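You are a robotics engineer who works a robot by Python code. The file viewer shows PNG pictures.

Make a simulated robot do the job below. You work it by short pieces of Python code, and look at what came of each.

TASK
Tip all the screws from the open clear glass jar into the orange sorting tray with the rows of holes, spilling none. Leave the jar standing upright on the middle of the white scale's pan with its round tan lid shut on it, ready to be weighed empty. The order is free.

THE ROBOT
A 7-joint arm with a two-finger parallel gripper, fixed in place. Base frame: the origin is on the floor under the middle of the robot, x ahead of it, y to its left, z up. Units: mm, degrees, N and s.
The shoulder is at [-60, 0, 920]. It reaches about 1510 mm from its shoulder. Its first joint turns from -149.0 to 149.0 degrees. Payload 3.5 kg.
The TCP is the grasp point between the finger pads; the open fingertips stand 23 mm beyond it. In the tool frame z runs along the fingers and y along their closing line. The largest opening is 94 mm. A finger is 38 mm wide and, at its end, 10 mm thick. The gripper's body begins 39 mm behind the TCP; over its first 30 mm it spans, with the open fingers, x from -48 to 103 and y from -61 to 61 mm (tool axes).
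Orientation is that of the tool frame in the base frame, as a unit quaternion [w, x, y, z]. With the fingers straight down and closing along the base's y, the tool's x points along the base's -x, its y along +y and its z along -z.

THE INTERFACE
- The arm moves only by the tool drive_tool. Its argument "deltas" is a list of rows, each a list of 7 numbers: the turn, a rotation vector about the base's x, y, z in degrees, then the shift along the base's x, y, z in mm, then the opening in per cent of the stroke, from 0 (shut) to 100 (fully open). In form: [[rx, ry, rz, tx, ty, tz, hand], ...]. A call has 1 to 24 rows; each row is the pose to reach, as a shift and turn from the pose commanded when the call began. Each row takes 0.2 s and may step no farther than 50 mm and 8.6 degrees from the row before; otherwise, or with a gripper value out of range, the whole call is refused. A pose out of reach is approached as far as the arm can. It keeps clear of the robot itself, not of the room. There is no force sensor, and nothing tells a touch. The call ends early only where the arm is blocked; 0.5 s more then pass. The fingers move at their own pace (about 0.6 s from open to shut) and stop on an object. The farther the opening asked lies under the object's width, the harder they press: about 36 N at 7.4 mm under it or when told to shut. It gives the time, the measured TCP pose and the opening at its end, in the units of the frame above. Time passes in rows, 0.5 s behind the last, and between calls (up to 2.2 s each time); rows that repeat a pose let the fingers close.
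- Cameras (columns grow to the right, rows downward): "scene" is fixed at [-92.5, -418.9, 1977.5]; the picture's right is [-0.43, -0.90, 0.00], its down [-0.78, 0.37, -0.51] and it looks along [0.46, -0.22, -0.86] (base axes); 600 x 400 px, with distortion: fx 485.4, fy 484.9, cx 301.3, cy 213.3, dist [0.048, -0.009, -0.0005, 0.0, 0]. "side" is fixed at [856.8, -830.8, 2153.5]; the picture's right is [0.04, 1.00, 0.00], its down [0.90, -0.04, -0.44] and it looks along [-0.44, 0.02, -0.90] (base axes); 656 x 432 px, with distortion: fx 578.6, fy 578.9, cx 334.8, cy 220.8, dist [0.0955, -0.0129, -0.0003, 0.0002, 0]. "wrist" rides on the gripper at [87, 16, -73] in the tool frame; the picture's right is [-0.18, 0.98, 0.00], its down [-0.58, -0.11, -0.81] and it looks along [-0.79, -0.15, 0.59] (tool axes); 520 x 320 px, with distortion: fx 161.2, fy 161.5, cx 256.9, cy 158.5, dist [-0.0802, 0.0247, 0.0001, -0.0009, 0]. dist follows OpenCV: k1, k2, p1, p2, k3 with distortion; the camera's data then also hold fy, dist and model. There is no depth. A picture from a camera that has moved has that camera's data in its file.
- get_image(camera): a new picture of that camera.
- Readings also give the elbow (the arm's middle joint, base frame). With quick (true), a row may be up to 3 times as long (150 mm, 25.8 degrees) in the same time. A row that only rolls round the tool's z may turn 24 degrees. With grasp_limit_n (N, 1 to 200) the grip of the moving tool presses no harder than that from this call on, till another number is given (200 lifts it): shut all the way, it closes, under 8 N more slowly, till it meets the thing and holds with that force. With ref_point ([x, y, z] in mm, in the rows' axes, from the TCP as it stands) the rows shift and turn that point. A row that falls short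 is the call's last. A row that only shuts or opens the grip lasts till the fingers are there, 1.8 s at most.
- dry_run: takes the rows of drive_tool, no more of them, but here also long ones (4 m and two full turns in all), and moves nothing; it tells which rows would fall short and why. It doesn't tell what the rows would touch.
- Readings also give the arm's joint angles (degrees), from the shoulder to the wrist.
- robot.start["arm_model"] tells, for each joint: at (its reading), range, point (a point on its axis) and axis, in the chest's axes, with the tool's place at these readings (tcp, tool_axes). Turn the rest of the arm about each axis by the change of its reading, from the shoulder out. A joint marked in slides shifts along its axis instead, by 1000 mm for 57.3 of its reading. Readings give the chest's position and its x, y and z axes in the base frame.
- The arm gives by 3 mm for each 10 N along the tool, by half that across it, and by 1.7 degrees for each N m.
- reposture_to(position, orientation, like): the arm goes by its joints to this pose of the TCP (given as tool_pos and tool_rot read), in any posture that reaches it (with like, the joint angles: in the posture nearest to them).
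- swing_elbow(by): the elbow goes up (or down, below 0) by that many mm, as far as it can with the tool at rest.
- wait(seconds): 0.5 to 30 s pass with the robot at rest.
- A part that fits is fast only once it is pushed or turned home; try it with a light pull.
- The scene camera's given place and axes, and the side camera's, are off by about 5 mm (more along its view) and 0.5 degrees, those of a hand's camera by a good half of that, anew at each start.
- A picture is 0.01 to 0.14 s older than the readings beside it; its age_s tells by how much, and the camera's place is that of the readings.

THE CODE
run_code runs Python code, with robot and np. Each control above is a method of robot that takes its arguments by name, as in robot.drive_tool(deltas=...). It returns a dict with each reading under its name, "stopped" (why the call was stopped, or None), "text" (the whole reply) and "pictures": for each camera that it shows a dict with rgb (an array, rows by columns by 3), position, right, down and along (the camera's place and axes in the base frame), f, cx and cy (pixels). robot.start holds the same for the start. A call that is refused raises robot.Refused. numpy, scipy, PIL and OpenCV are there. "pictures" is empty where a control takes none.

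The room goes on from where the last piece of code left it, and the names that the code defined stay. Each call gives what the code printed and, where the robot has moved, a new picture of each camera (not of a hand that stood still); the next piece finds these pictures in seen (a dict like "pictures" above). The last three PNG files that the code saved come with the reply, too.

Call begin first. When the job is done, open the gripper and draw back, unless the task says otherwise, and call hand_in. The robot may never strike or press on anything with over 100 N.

Request:
begin()

```text
The code runs in /workdir/runs/start0.
t: 0.0
tool_pos: [951.5, -222.9, 1072.4]
tool_rot: [0.001, -0.001, 1.0, 0.0]
width: 94.1
joint angles: [12.4, 107.4, 13.1, 18.2, 0.0, -107.4, -12.4]
elbow: [856.3, -201.2, 1214.1]
chest position: [-60.2, 0.2, 918.4]
chest axes: [[1.0, 0.0, 0.0001], [0.0, 1.0, 0.0002], [-0.0001, -0.0002, 1.0]]
at 0 s; pictures: scene, wrist, side
```

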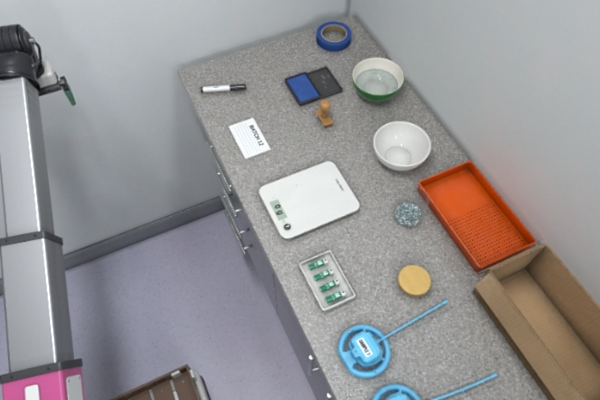

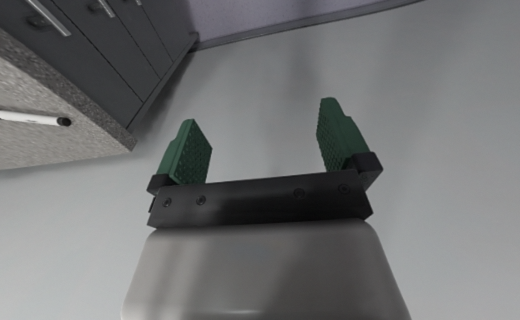

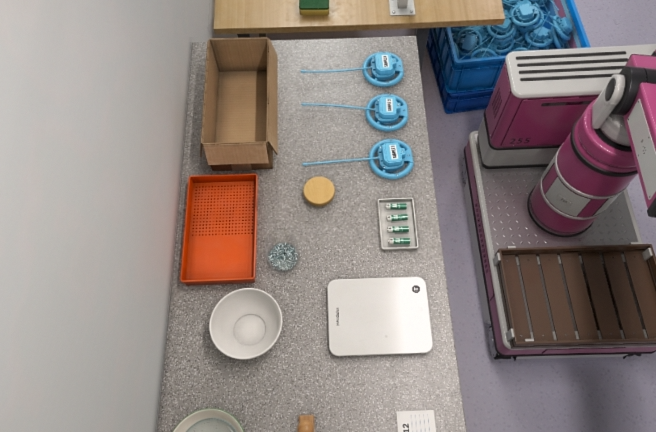

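```python
import numpy as np, cv2
from PIL import Image
s=robot.start
for k,v in s.items():
    if k!='pictures': print(k,':',v)
for c,p in s['pictures'].items():
    print(c,{k:v for k,v in p.items() if k!='rgb'})
    Image.fromarray(p['rgb']).resize((p['rgb'].shape[1]*2,p['rgb'].shape[0]*2),Image.LANCZOS).save(f'{c}.png')
print([x for x in dir(robot) if not x.startswith('_')])
```

```text
stopped : None
text : t: 0.0
tool_pos: [951.5, -222.9, 1072.4]
tool_rot: [0.001, -0.001, 1.0, 0.0]
width: 94.1
joint angles: [12.4, 107.4, 13.1, 18.2, 0.0, -107.4, -12.4]
elbow: [856.3, -201.2, 1214.1]
chest position: [-60.2, 0.2, 918.4]
chest axes: [[1.0, 0.0, 0.0001], [0.0, 1.0, 0.0002], [-0.0001, -0.0002, 1.0]]
t : 0.0
tool_pos : [951.5, -222.9, 1072.4]
tool_rot : [0.001, -0.001, 1.0, 0.0]
width : 94.1
joint angles : [12.4, 107.4, 13.1, 18.2, 0.0, -107.4, -12.4]
elbow : [856.3, -201.2, 1214.1]
chest position : [-60.2, 0.2, 918.4]
chest axes : [[1.0, 0.0, 0.0001], [0.0, 1.0, 0.0002], [-0.0001, -0.0002, 1.0]]
arm_model : {'at': [12.42, 107.38, 13.06, 18.21, 0.0, -107.38, -12.42], 'range': [[-147.0, 147.0], [38.0, 138.0], [0.0, 23.0], [0.0, 23.0], [-164.0, 164.0], [-115.0, 115.0], [-172.0, 172.0]], 'point': [[0.1, 0.1, -129.1], [0.1, 0.2, 0.9], [604.0, -132.8, 194.5], [918.9, -202.2, 295.4], [918.9, -202.2, 295.4], [1012.1, -222.7, 325.3], [1012.1, -222.8, 260.3]], 'axis': [[-0.0001, -0.0002, -1.0], [-0.2152, -0.9766, 0.0002], [0.932, -0.2053, 0.2987], [0.932, -0.2053, 0.2987], [0.932, -0.2053, 0.2987], [-0.2152, -0.9766, 0.0002], [0.0, -0.0002, -1.0]], 'slides': [False, False, True, True, False, False, False], 'tcp': [1012.1, -222.8, 153.3], 'tool_axes': [[-1.0, 0.0001, 0.0], [0.0001, 1.0, -0.0002], [0.0, -0.0002, -1.0]]}
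scene {'position': array([ -92.5, -418.9, 1977.5]), 'right': array([-0.4281, -0.9037,  0.    ]), 'down': array([-0.7757,  0.3675, -0.513 ]), 'along': array([ 0.4636, -0.2196, -0.8584]), 'f': 485.4, 'cx': 301.3, 'cy': 213.3, 'fy': 484.9, 'dist': array([ 0.048 , -0.009 , -0.0005,  0.    ,  0.    ]), 'model': 'radial', 'age_s': 0.103}
wrist {'position': array([ 867.2, -207.7, 1145.7]), 'right': array([ 0.1842,  0.9829, -0.001 ]), 'down': array([ 0.5816, -0.1082,  0.8063]), 'along': array([ 0.7924, -0.149 , -0.5915]), 'f': 161.2, 'cx': 256.9, 'cy': 158.5, 'fy': 161.5, 'dist': array([-0.0802,  0.0247,  0.0001, -0.0009,  0.    ]), 'model': 'radial', 'age_s': 0.025}
side {'position': array([ 856.8, -830.8, 2153.5]), 'right': array([0.0413, 0.9991, 0.    ]), 'down': array([ 0.8989, -0.0371, -0.4365]), 'along': array([-0.4361,  0.018 , -0.8997]), 'f': 578.6, 'cx': 334.8, 'cy': 220.8, 'fy': 578.9, 'dist': array([ 0.0955, -0.0129, -0.0003,  0.0002,  0.    ]), 'model': 'radial', 'age_s': 0.047}
['Refused', 'start']
at 0 s; pictures: scene.png, wrist.png, side.png
```

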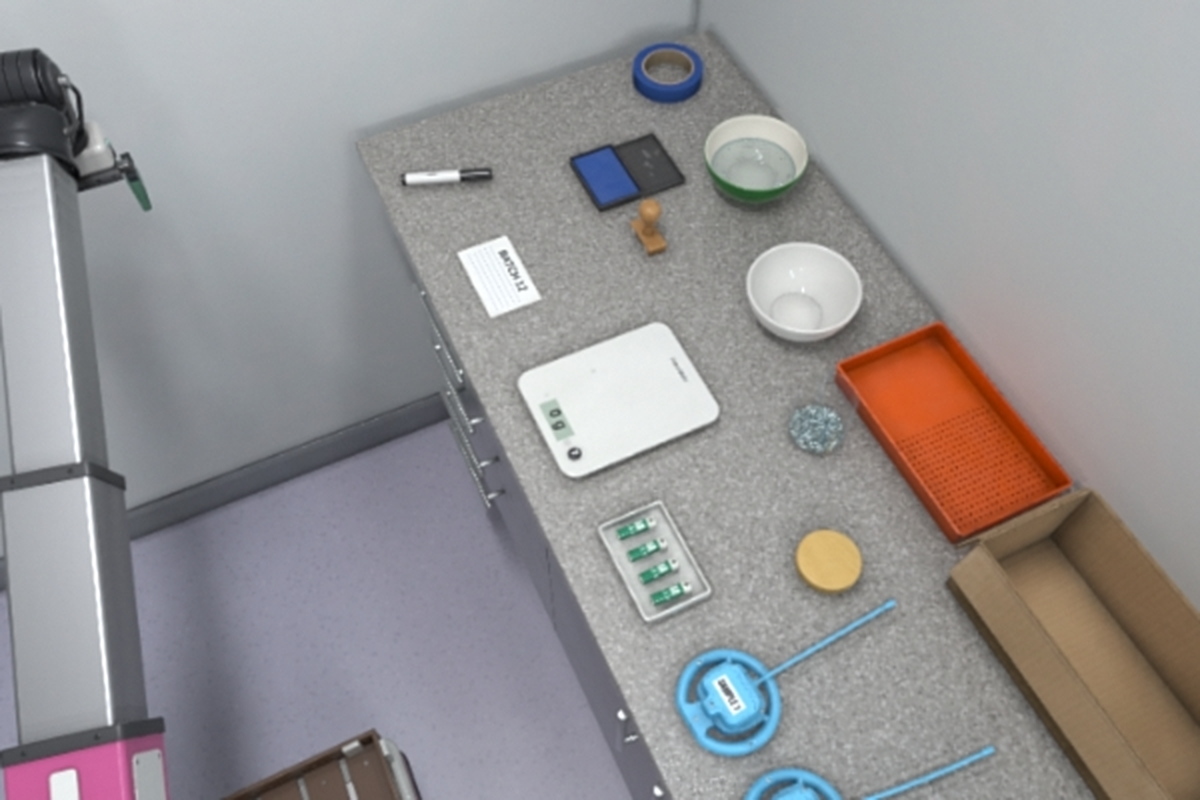

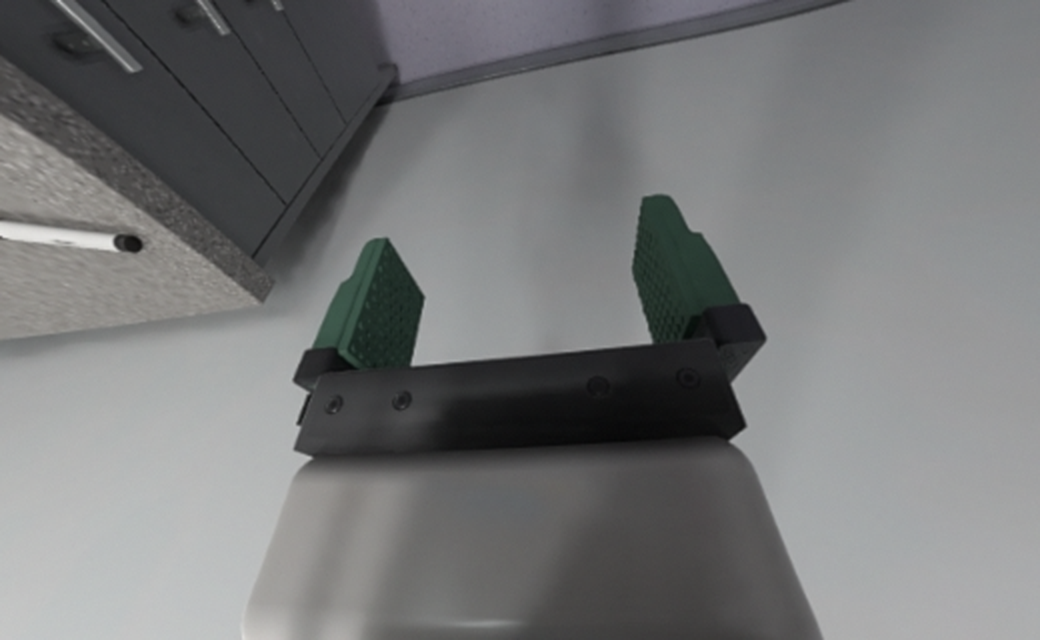

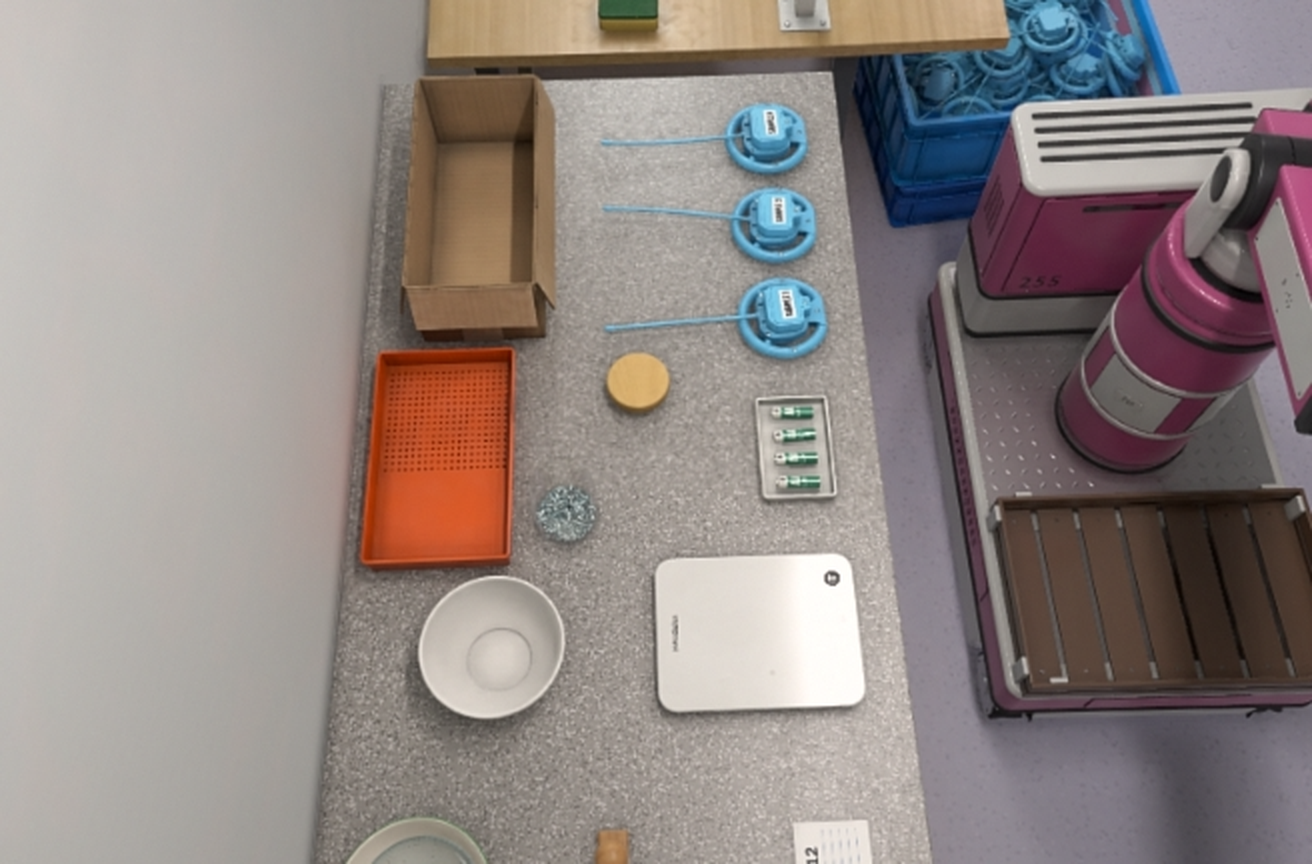

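```python
from scipy.spatial.transform import Rotation as R
from scipy.optimize import least_squares
np.set_printoptions(precision=1,suppress=True,linewidth=160)
def Kof(p): return np.array([[p['f'],0,p['cx']],[0,p.get('fy',p['f']),p['cy']],[0,0,1.]])
def Rof(p):
    M=np.array([p['right'],p['down'],p['along']],float)
    U,S,Vt=np.linalg.svd(M); return U@Vt
def proj(p,X):
    X=np.atleast_2d(np.array(X,float))
    Xc=(X-p['position'])@Rof(p).T
    x=Xc[:,0]/Xc[:,2]; y=Xc[:,1]/Xc[:,2]
    k1,k2,p1,p2,k3=p['dist']; r2=x*x+y*y
    d=1+k1*r2+k2*r2**2+k3*r2**3
    xd=x*d+2*p1*x*y+p2*(r2+2*x*x); yd=y*d+p1*(r2+2*y*y)+2*p2*x*y
    return np.c_[p['f']*xd+p['cx'],p['fy']*yd+p['cy']]
def ray(p,uv):
    n=cv2.undistortPointsIter(np.array([[uv]],float),Kof(p),np.array(p['dist'],float),None,None,(3,100,1e-9))[0,0]
    d=Rof(p).T@np.array([n[0],n[1],1.]); return np.array(p['position'],float),d/np.linalg.norm(d)
def onz(p,uv,z):
    o,d=ray(p,uv); return o+d*(z-o[2])/d[2]
def tri(obs):
    A=np.zeros((3,3));b=np.zeros(3);rs=[]
    for p,uv in obs:
        o,d=ray(p,uv);M=np.eye(3)-np.outer(d,d);A+=M;b+=M@o;rs.append((o,M))
    X=np.linalg.solve(A,b)
    return X,[round(float(np.linalg.norm(M@(X-o))),1) for o,M in rs]
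def crop(p,x0,y0,x1,y1,k,name,pts=None,grid=0):
    im=Image.fromarray(p['rgb'] if isinstance(p,dict) else p).crop((x0,y0,x1,y1)).resize(((x1-x0)*k,(y1-y0)*k),Image.BICUBIC)
    a=np.array(im)
    if pts is not None:
        for u,v in pts:
            if np.isfinite(u) and abs(u)<5000 and abs(v)<5000:
                cv2.circle(a,(int((u-x0+.5)*k),int((v-y0+.5)*k)),1,(255,0,0),-1)
    if grid:
        for u in range((x0//grid+1)*grid,x1,grid):
            cv2.line(a,(int((u-x0+.5)*k),0),(int((u-x0+.5)*k),8),(255,255,0),1);cv2.putText(a,str(u),(int((u-x0+.5)*k)-12,20),0,0.4,(255,255,0),1)
        for v in range((y0//grid+1)*grid,y1,grid):
            cv2.line(a,(0,int((v-y0+.5)*k)),(8,int((v-y0+.5)*k)),(255,255,0),1);cv2.putText(a,str(v),(10,int((v-y0+.5)*k)+4),0,0.4,(255,255,0),1)
    if name: Image.fromarray(a).save(name)
    return a
S0=s['pictures']['scene'];D0=s['pictures']['side']
h=lambda u,v:(u/2-.25,v/2-.25)
for n,a,b in [('lid',(829,560),(638,380)),('screws',(816,428),(567,513)),('btn',(574,454),(832,578)),('tray1',(838,364),(511,563)),('tray2',(941,323),(361,563)),('tray3',(1072,484),(378,351)),('tray4',(957,540),(514,349)),('logo',(679,370),(675,633)),('rod',(893,604),(607,328)),('dot',(593,370),(772,673)),('bowl',(804,287),(491,647))]:
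    print(n,*tri([(S0,h(*a)),(D0,h(*b))]))
crop(S0,360,150,550,310,6,'a.png',grid=10);crop(D0,170,160,350,300,6,'b.png',grid=10);
```

```text
lid [ 192.2 -839.6  951.8] [2.0, 2.0]
screws [ 353.3 -925.   939. ] [1.9, 1.9]
btn [ 444.5 -635.4  946.5] [1.2, 1.2]
tray1 [ 415.5 -987.6  957.7] [1.6, 1.6]
tray2 [  411.2 -1145.2   959.8] [2.5, 2.5]
tray3 [  150.1 -1142.3   964.6] [4.3, 4.3]
tray4 [ 149.1 -983.8  957.8] [4.4, 4.4]
logo [ 499.5 -809.1  945.9] [1.8, 1.8]
rod [ 118.1 -875.3  950.6] [1.7, 1.7]
dot [ 546.6 -709.1  946.2] [1.6, 1.6]
bowl [ 519.5 -998.4  990.7] [2.2, 2.2]
at 0 s; pictures: a.png, b.png
```

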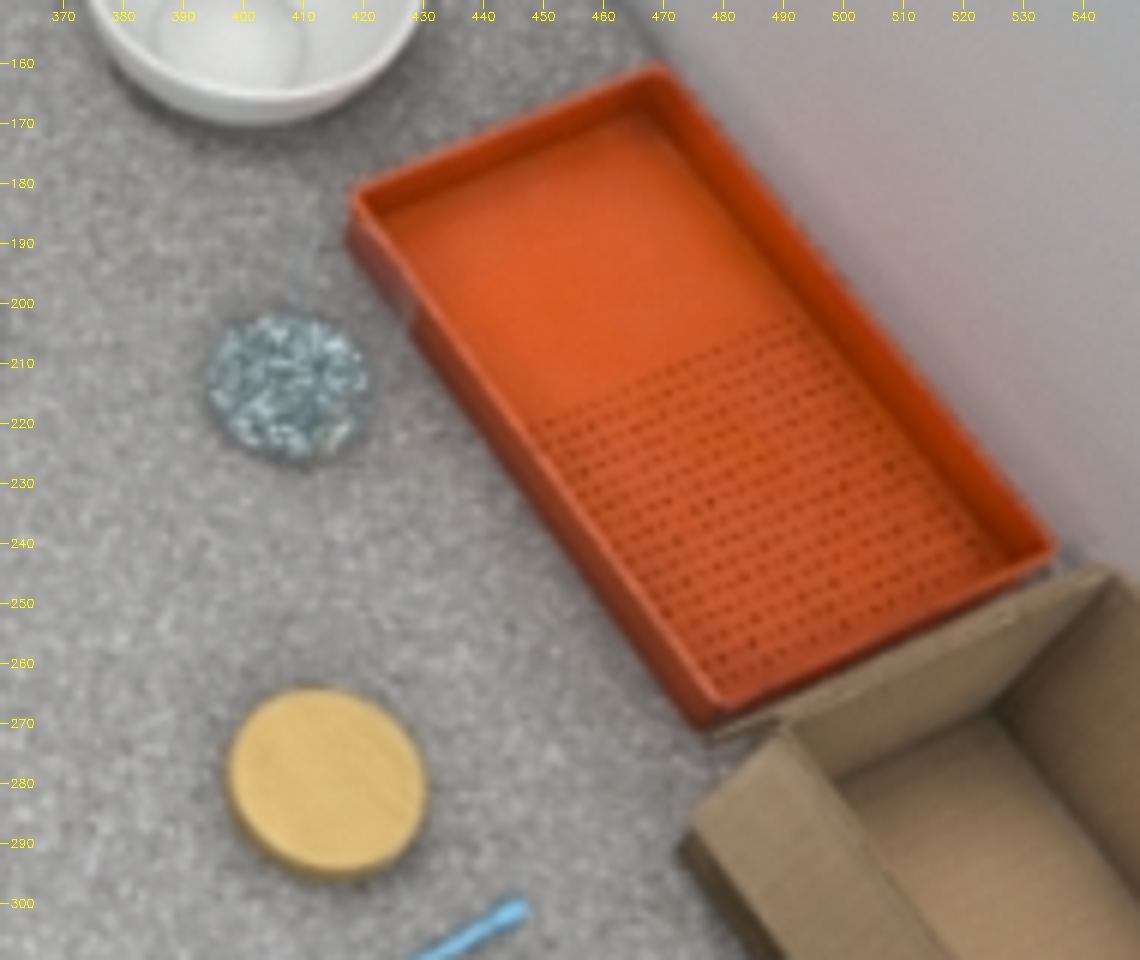

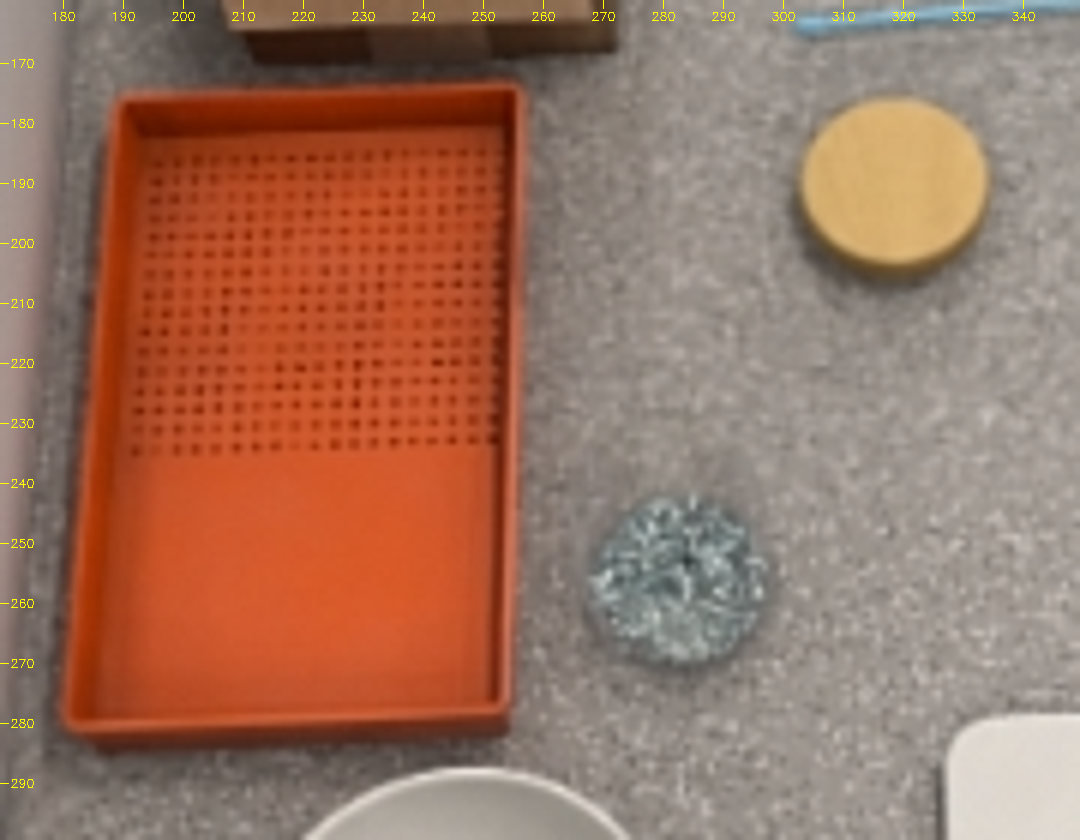

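```python
R0=R.from_quat([0,1,0,0])  # xyzw: fingers down
def q2R(q): return R.from_quat([q[1],q[2],q[3],q[0]])
def R2q(r): q=r.as_quat(); return [float(q[3]),float(q[0]),float(q[1]),float(q[2])]
def Rz(a): return R.from_euler('z',a,degrees=True)
def Rx(a): return R.from_euler('x',a,degrees=True)
def Ry(a): return R.from_euler('y',a,degrees=True)
C={'p':np.array([951.5,-222.9,1072.4]),'R':R0,'h':100.}
last=s
def rows_of(poses):
    return [[*map(float,np.degrees((r*C['R'].inv()).as_rotvec())),*map(float,np.array(p)-C['p']),float(hh)] for p,r,hh in poses]
def interp(p0,r0,p1,r1,hh,v=40,w=7.5,smooth=True):
    p0=np.array(p0,float);p1=np.array(p1,float)
    rv=(r1*r0.inv()).as_rotvec()
    n=max(np.linalg.norm(p1-p0)/v,np.degrees(np.linalg.norm(rv))/w)
    if smooth and n>1.5:
        n=int(np.ceil(n))+2
        wts=np.ones(n); wts[0]=wts[-1]=1/3; 
        if n>3: wts[1]=wts[-2]=2/3
        f=np.cumsum(wts)/wts.sum()
    else:
        n=max(1,int(np.ceil(n))); f=np.arange(1,n+1)/n
    return [(p0+(p1-p0)*t,R.from_rotvec(rv*t)*r0,hh) for t in f]
def report(r):
    e=np.array(r['tool_pos'])-C['p']; er=np.degrees((q2R(r['tool_rot'])*C['R'].inv()).as_rotvec())
    print('t',r['t'],'pos',r['tool_pos'],'err',e,'rerr',er,'w',r['width'],'J',r['joint angles'],'stop',r['stopped'])
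def run(poses,quiet=False,**kw):
    global last
    for i in range(0,len(poses),24):
        ch=poses[i:i+24]
        r=robot.drive_tool(deltas=rows_of(ch),**kw); last=r
        C['p']=np.array(ch[-1][0],float);C['R']=ch[-1][1];C['h']=ch[-1][2]
        if r['stopped']:
            report(r);print(r['text']); raise RuntimeError('stopped')
    if not quiet: report(r)
    return r
def go(p=None,r=None,hh=None,v=40,w=7.5,quiet=False,**kw):
    p=C['p'] if p is None else p; r=C['R'] if r is None else r; hh=C['h'] if hh is None else hh
    return run(interp(C['p'],C['R'],p,r,hh,v,w),quiet,**kw)
def dry(poses):
    r=robot.dry_run(deltas=rows_of(poses)); print(r['text']); return r
def pic(c='wrist'):
    return robot.get_image(camera=c)['pictures'][c]
def big(p,name,k=3,pts=None):
    H,W=p['rgb'].shape[:2]; crop(p,0,0,W,H,k,name,pts,grid=20)
dry([([900,-300,1180],R0,100),([380,-820,1180],Rz(-65)*R0,100)])
```

```text
would fall short: row 1, 2 (row 1: the arm would meet the robot's body; short by 129.0 mm and 0.0 degrees; no clear posture reaches the last pose from here; it does with the tool turned by [-5.0, -14.0, 0.0] degrees about the base axes)
at 0 s; pictures: scene, wrist, side
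```

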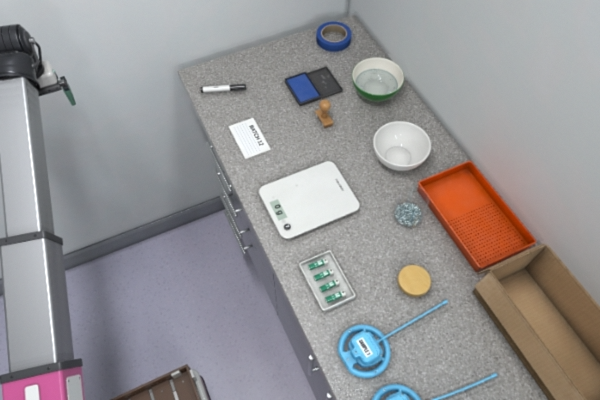

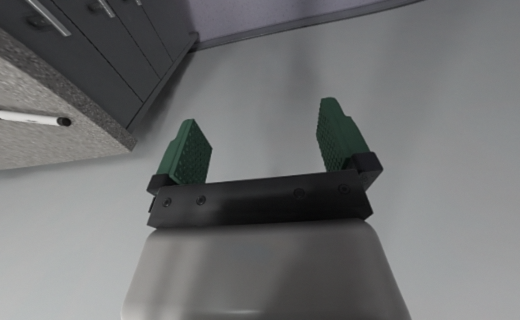

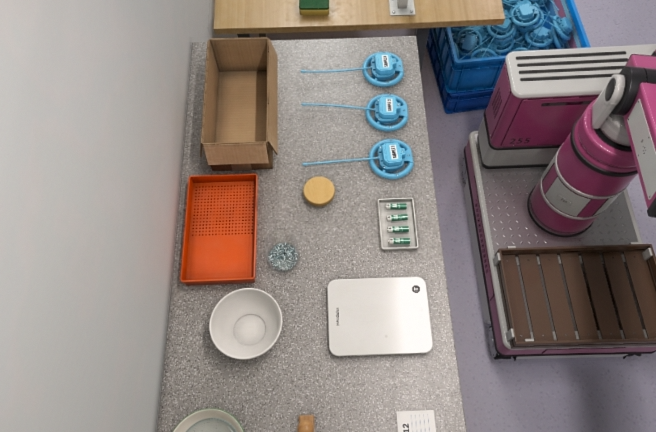

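```python
SH=np.array([-60.1,0.3,919.3]); Rc=Ry(-90)*R0
def fk(J):
    Ra=Rz(-J[0])*Ry(-(J[1]-90)); L=540.5+(J[2]+J[3])*1000/57.3
    W=SH+Ra.apply([L,0,0]); Rt=Ra*Rx(J[4])*Ry(-J[5])*Rx(J[6])*Rc
    return W+Rt.apply([0,0,172]),Rt,W
def ik(p,r):
    W=np.array(p)-r.apply([0,0,172]); d=W-SH; L=np.linalg.norm(d)
    J1=-np.degrees(np.arctan2(d[1],d[0])); J2=90+np.degrees(np.arcsin(d[2]/L))
    Ra=Rz(-J1)*Ry(-(J2-90)); a,b,c=(Ra.inv()*r*Rc.inv()).as_euler('XYX',degrees=True)
    wr=lambda x:(x+180)%360-180
    return np.array([J1,J2,L,a,-b,c]),np.array([J1,J2,L,wr(a+180),b,wr(c+180)])
print(fk(s['joint angles'])[0],R2q(fk(s['joint angles'])[1]),ik(C['p'],C['R']))
tgt=([440,-770,1072],Rz(-60)*R0,100)
print(ik(*tgt[:2]))
dry([([780,-540,1072],Rz(-30)*R0,100),tgt]);
```

```text
[ 952.7 -222.4 1072.3] [-1.1102230246251565e-16, 9.813077866773593e-18, 1.0, 9.813077866773595e-18] (array([  12.4,  107.4, 1085.7,    0. , -107.4,  -12.4]), array([  12.4,  107.4, 1085.7, -180. ,  107.4,  167.6]))
(array([  57. ,  109.5,  974.1,    0. , -109.5,    3. ]), array([  57. ,  109.5,  974.1, -180. ,  109.5, -177. ]))
would fall short: row 2 (row 2: the arm would meet the robot's body; short by 326.0 mm and 24.0 degrees; no clear posture reaches the last pose from here; it does with the tool turned by [-4.0, -14.0, 0.0] degrees about the base axes)
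at 0 s; pictures: scene, wrist, side
```

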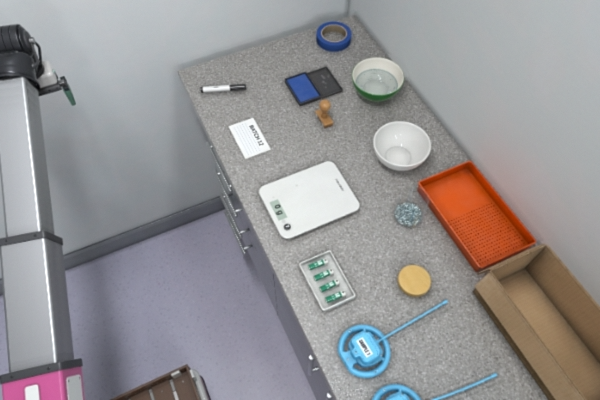

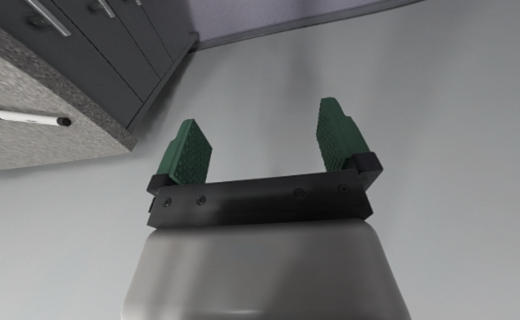

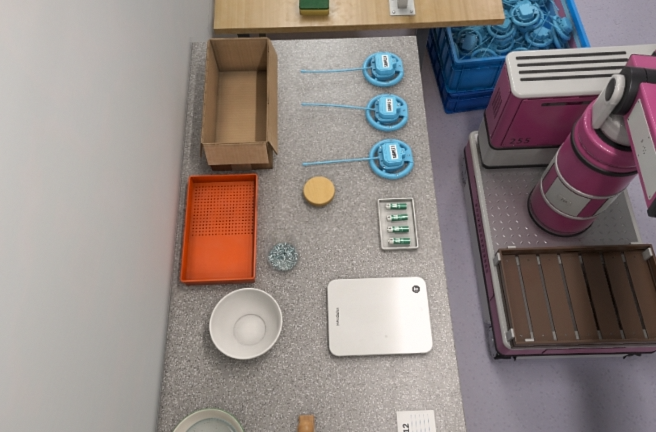

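```python
def ori(yaw,pitch,roll): return Rz(yaw)*Ry(pitch)*Rx(roll)*Rc
def dryq(poses):
    return robot.dry_run(deltas=rows_of(poses))['text'].replace('\n',' | ')
for roll in [0,45,90,135,170]:
    for z in [1100,1130,1160]:
        ps=[(C['p'],ori(-12.4,90,roll),100),([951.5,-222.9,z],ori(-12.4,90,roll),100)]
        print(roll,z,ik(*ps[1][:2])[0],dryq(ps)[:150])
```

```text
0 1100 [  12.4  108.8 1094.3    0.  -108.8   -0. ] would fall short: row 2 (row 2: the arm would meet the robot's body; short by 5.0 mm and 0.0 degrees; no clear posture reaches the last pose from here
0 1130 [  12.4  110.3 1104.4    0.  -110.3   -0. ] would fall short: row 2 (row 2: the arm would meet the robot's body; short by 35.0 mm and 0.0 degrees; no clear posture reaches the last pose from her
0 1160 [  12.4  111.7 1115.1    0.  -111.7   -0. ] would fall short: row 2 (row 2: the arm would meet the robot's body; short by 64.0 mm and 0.0 degrees; no clear posture reaches the last pose from her
45 1100 [  12.4  108.8 1094.3    0.  -108.8   45. ] every row is in reach
45 1130 [  12.4  110.3 1104.4    0.  -110.3   45. ] every row is in reach
45 1160 [  12.4  111.7 1115.1    0.  -111.7   45. ] every row is in reach
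90 1100 [  12.4  108.8 1094.3   -0.  -108.8   90. ] every row is in reach
90 1130 [  12.4  110.3 1104.4    0.  -110.3   90. ] every row is in reach
90 1160 [  12.4  111.7 1115.1   -0.  -111.7   90. ] every row is in reach
135 1100 [  12.4  108.8 1094.3    0.  -108.8  135. ] every row is in reach
135 1130 [  12.4  110.3 1104.4    0.  -110.3  135. ] every row is in reach
135 1160 [  12.4  111.7 1115.1    0.  -111.7  135. ] every row is in reach
170 1100 [  12.4  108.8 1094.3    0.  -108.8  170. ] would fall short: row 1, 2 (row 1: joint 7 at its end (1 is at the shoulder); short by 1.0 mm and 17.0 degrees; another posture of the arm reaches the
170 1130 [  12.4  110.3 1104.4    0.  -110.3  170. ] would fall short: row 1, 2 (row 1: joint 7 at its end (1 is at the shoulder); short by 1.0 mm and 17.0 degrees; another posture of the arm reaches the
170 1160 [  12.4  111.7 1115.1    0.  -111.7  170. ] would fall short: row 1, 2 (row 1: joint 7 at its end (1 is at the shoulder); short by 1.0 mm and 17.0 degrees; another posture of the arm reaches the
at 0 s; pictures: scene, wrist, side
```

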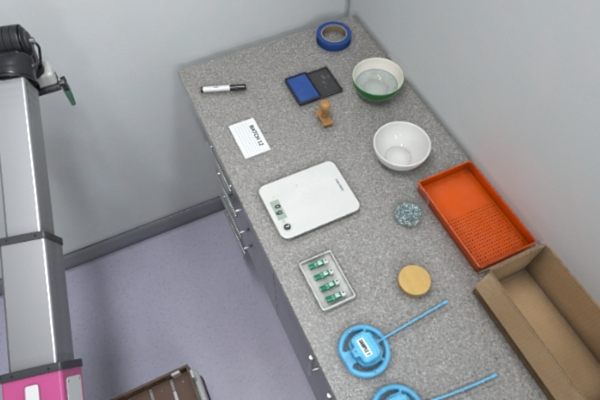

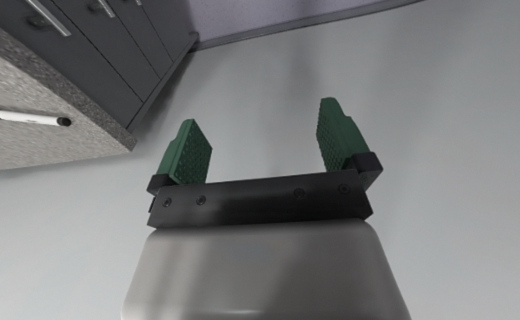

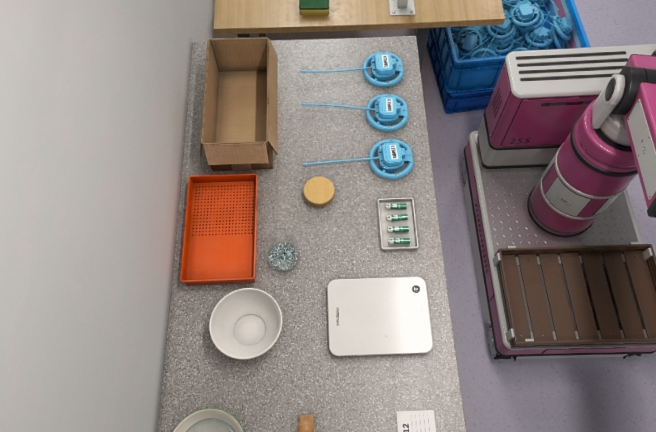

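```python
go([930,-260,1090],ori(-15,80,0))
go([760,-560,1100],ori(-35,80,0))
go([370,-820,1100],ori(-75,80,0))
V1=pic();big(V1,'a.png')
```

```text
t 2.0 pos [931.2, -259.8, 1088.7] err [ 1.2  0.2 -1.3] rerr [ 0.1 -0.1  0.1] w 94.1 J [14.7, 108.9, 12.1, 17.2, 0.1, -98.8, 0.2] stop None
t 5.2 pos [759.4, -561.1, 1100.0] err [-0.6 -1.1  0. ] rerr [-0.2  0.1 -0.1] w 94.1 J [34.2, 110.0, 11.6, 16.2, -0.4, -99.8, 0.7] stop None
t 8.4 pos [371.3, -817.7, 1098.8] err [ 1.3  2.3 -1.2] rerr [ 0.2 -0.1 -0.1] w 94.1 J [61.8, 111.3, 10.0, 14.1, -2.1, -101.6, 12.8] stop None
at 8 s; pictures: scene, wrist, side, a.png
```

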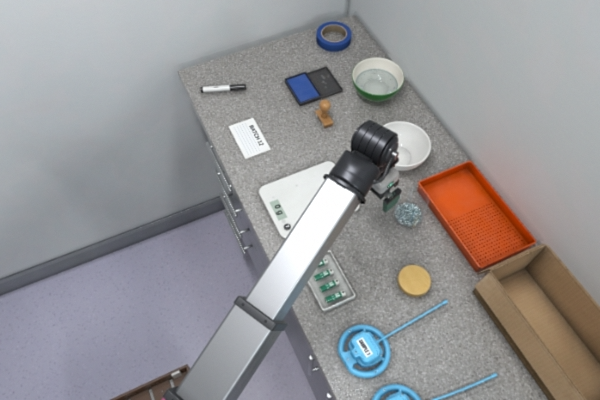

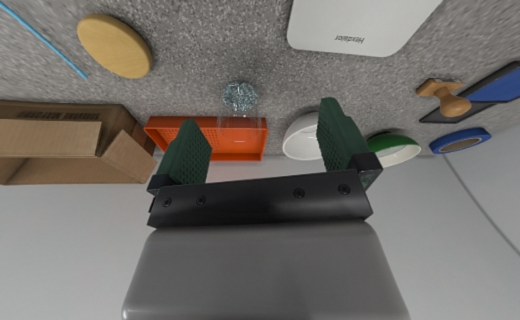

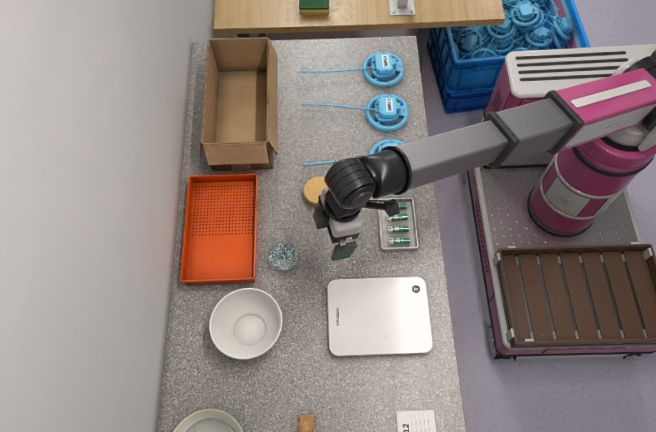

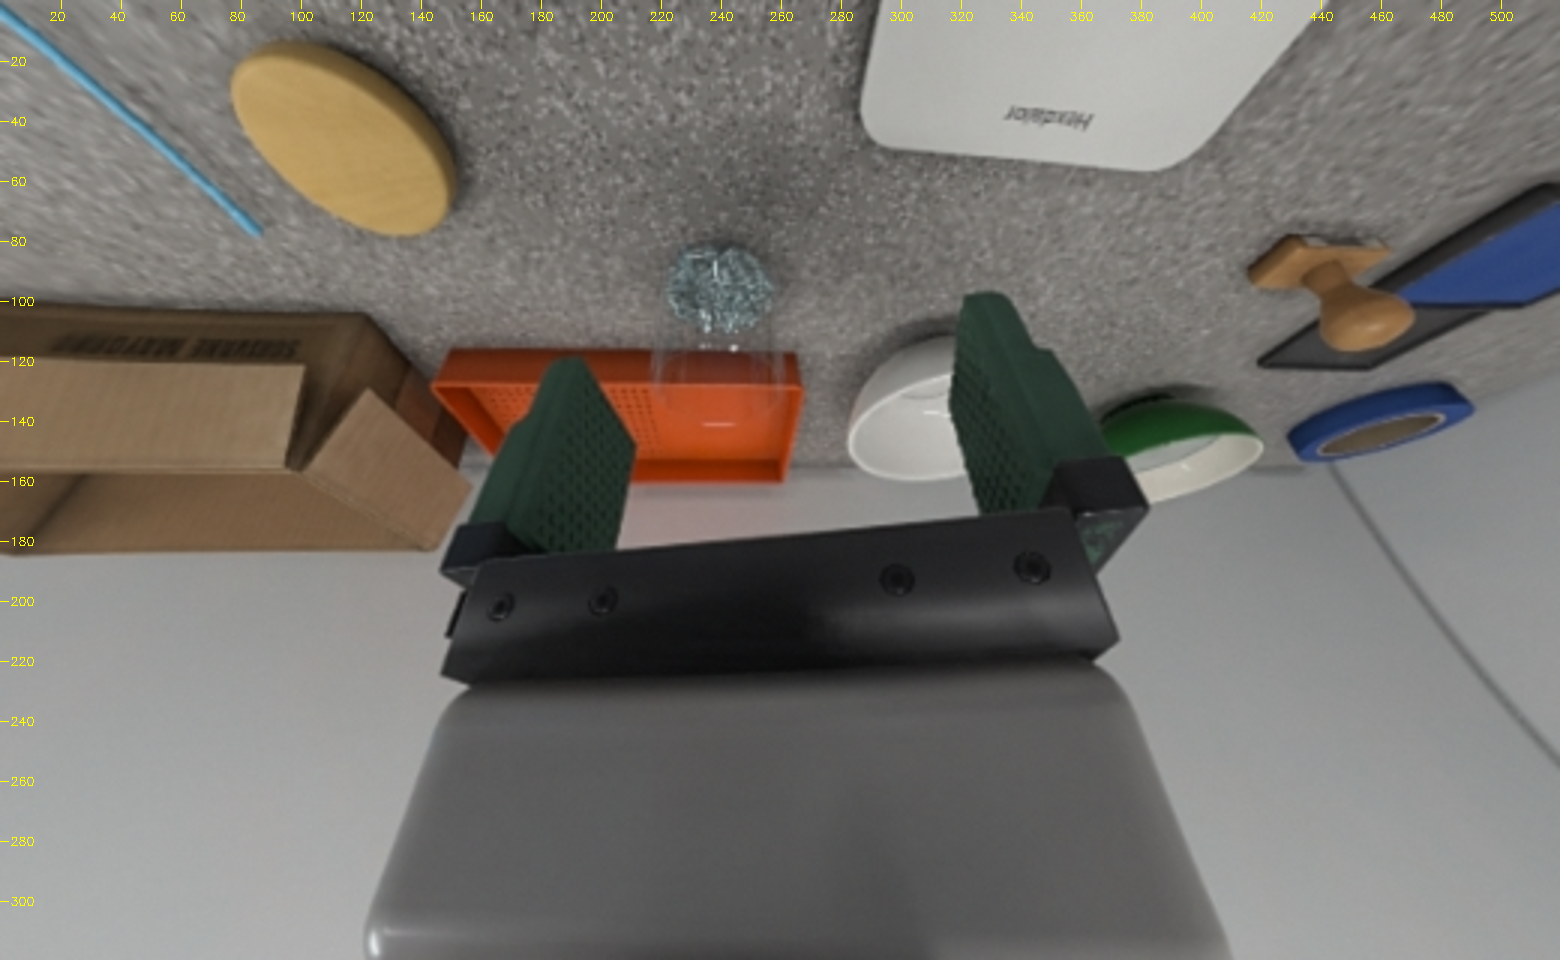

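```python
crop(V1,200,70,290,160,11,'a.png',grid=10)
for z in [990,1000,1010,1020,1030]:
    a=onz(V1,(239,141),z);b=onz(V1,(239,115.5),z);print(z,a,b,(a+b)/2,np.linalg.norm(a-b))
print(tri([(S0,h(816,428)),(D0,h(567,513)),(V1,(239.5,96))]))
print(tri([(S0,h(893,604)),(D0,h(607,328)),(V1,(86,77))]))
print(tri([(S0,h(679,370)),(D0,h(675,633)),(V1,(349,39))]))
print(tri([(S0,h(838,364)),(D0,h(511,563)),(V1,(266.5,128.5))]))
print(tri([(S0,h(957,540)),(D0,h(514,349)),(V1,(144.5,128))]))
```

```text
990 [ 354.5 -979.8  990. ] [ 356.1 -908.9  990. ] [ 355.3 -944.4  990. ] 70.93128921921252
1000 [ 355.  -964.3 1000. ] [ 356.4 -897.6 1000. ] [ 355.7 -931.  1000. ] 66.68898723241753
1010 [ 355.5 -948.8 1010. ] [ 356.8 -886.4 1010. ] [ 356.1 -917.6 1010. ] 62.44668524562255
1020 [ 355.9 -933.3 1020. ] [ 357.2 -875.1 1020. ] [ 356.6 -904.2 1020. ] 58.20438325882756
1030 [ 356.4 -917.7 1030. ] [ 357.6 -863.8 1030. ] [ 357.  -890.8 1030. ] 53.96208127203257
(array([ 354.1, -924.9,  934.9]), [1.4, 3.9, 3.3])
(array([ 120.8, -880.4,  941.3]), [2.4, 8.7, 9.4])
(array([ 497.7, -811. ,  943.3]), [4.7, 0.4, 5.1])
(array([ 413.7, -988.1,  954.9]), [3.1, 2.0, 3.4])
(array([ 153.1, -987.9,  952.8]), [5.2, 8.3, 9.2])
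at 8 s; pictures: a.png
```

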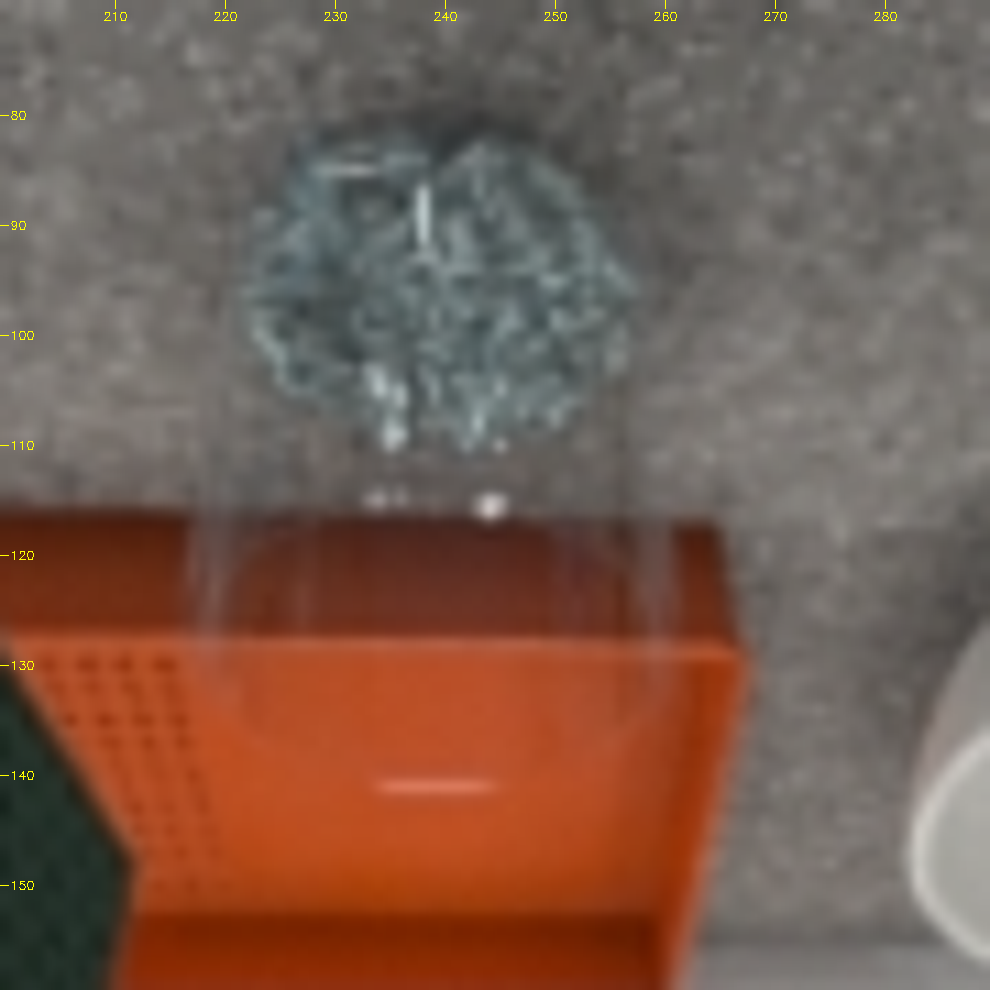

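```python
VS={'V1':V1}
def snap(n):
    robot.wait(seconds=0.5)
    r=robot.get_image(camera='wrist'); p=dict(r['pictures']['wrist']); p['tp']=np.array(r.get('tool_pos',last['tool_pos'])); p['tR']=q2R(r.get('tool_rot',last['tool_rot'])); VS[n]=p; return p
V1['tp']=np.array(last['tool_pos']);V1['tR']=q2R(last['tool_rot'])
print(robot.get_image(camera='wrist')['text'])
go([355,-880,1060],ori(-80,85,0));V2=snap('V2')
go([355,-925,1060],ori(-80,88,0));V3=snap('V3')
go([320,-905,1060],ori(-25,90,0));V4=snap('V4')
big(V2,'a.png');big(V3,'b.png');big(V4,'c.png')
```

```text
taken
t 9.6 pos [355.2, -878.6, 1059.3] err [ 0.2  1.4 -0.7] rerr [ 0.3  0.1 -0.1] w 94.1 J [64.4, 108.1, 11.3, 15.4, -1.5, -103.4, 15.2] stop None
t 11.0 pos [358.4, -923.8, 1058.7] err [ 3.4  1.2 -1.3] rerr [-0.  -0.1  0.1] w 94.1 J [65.6, 107.3, 12.7, 16.7, -0.5, -105.3, 14.3] stop None
t 13.8 pos [318.9, -904.9, 1058.6] err [-1.1  0.1 -1.4] rerr [ 0.1 -0.1  0. ] w 94.1 J [67.2, 107.7, 12.1, 15.9, 0.1, -107.7, -42.3] stop None
at 14 s; pictures: scene, wrist, side, a.png, b.png, c.png
```

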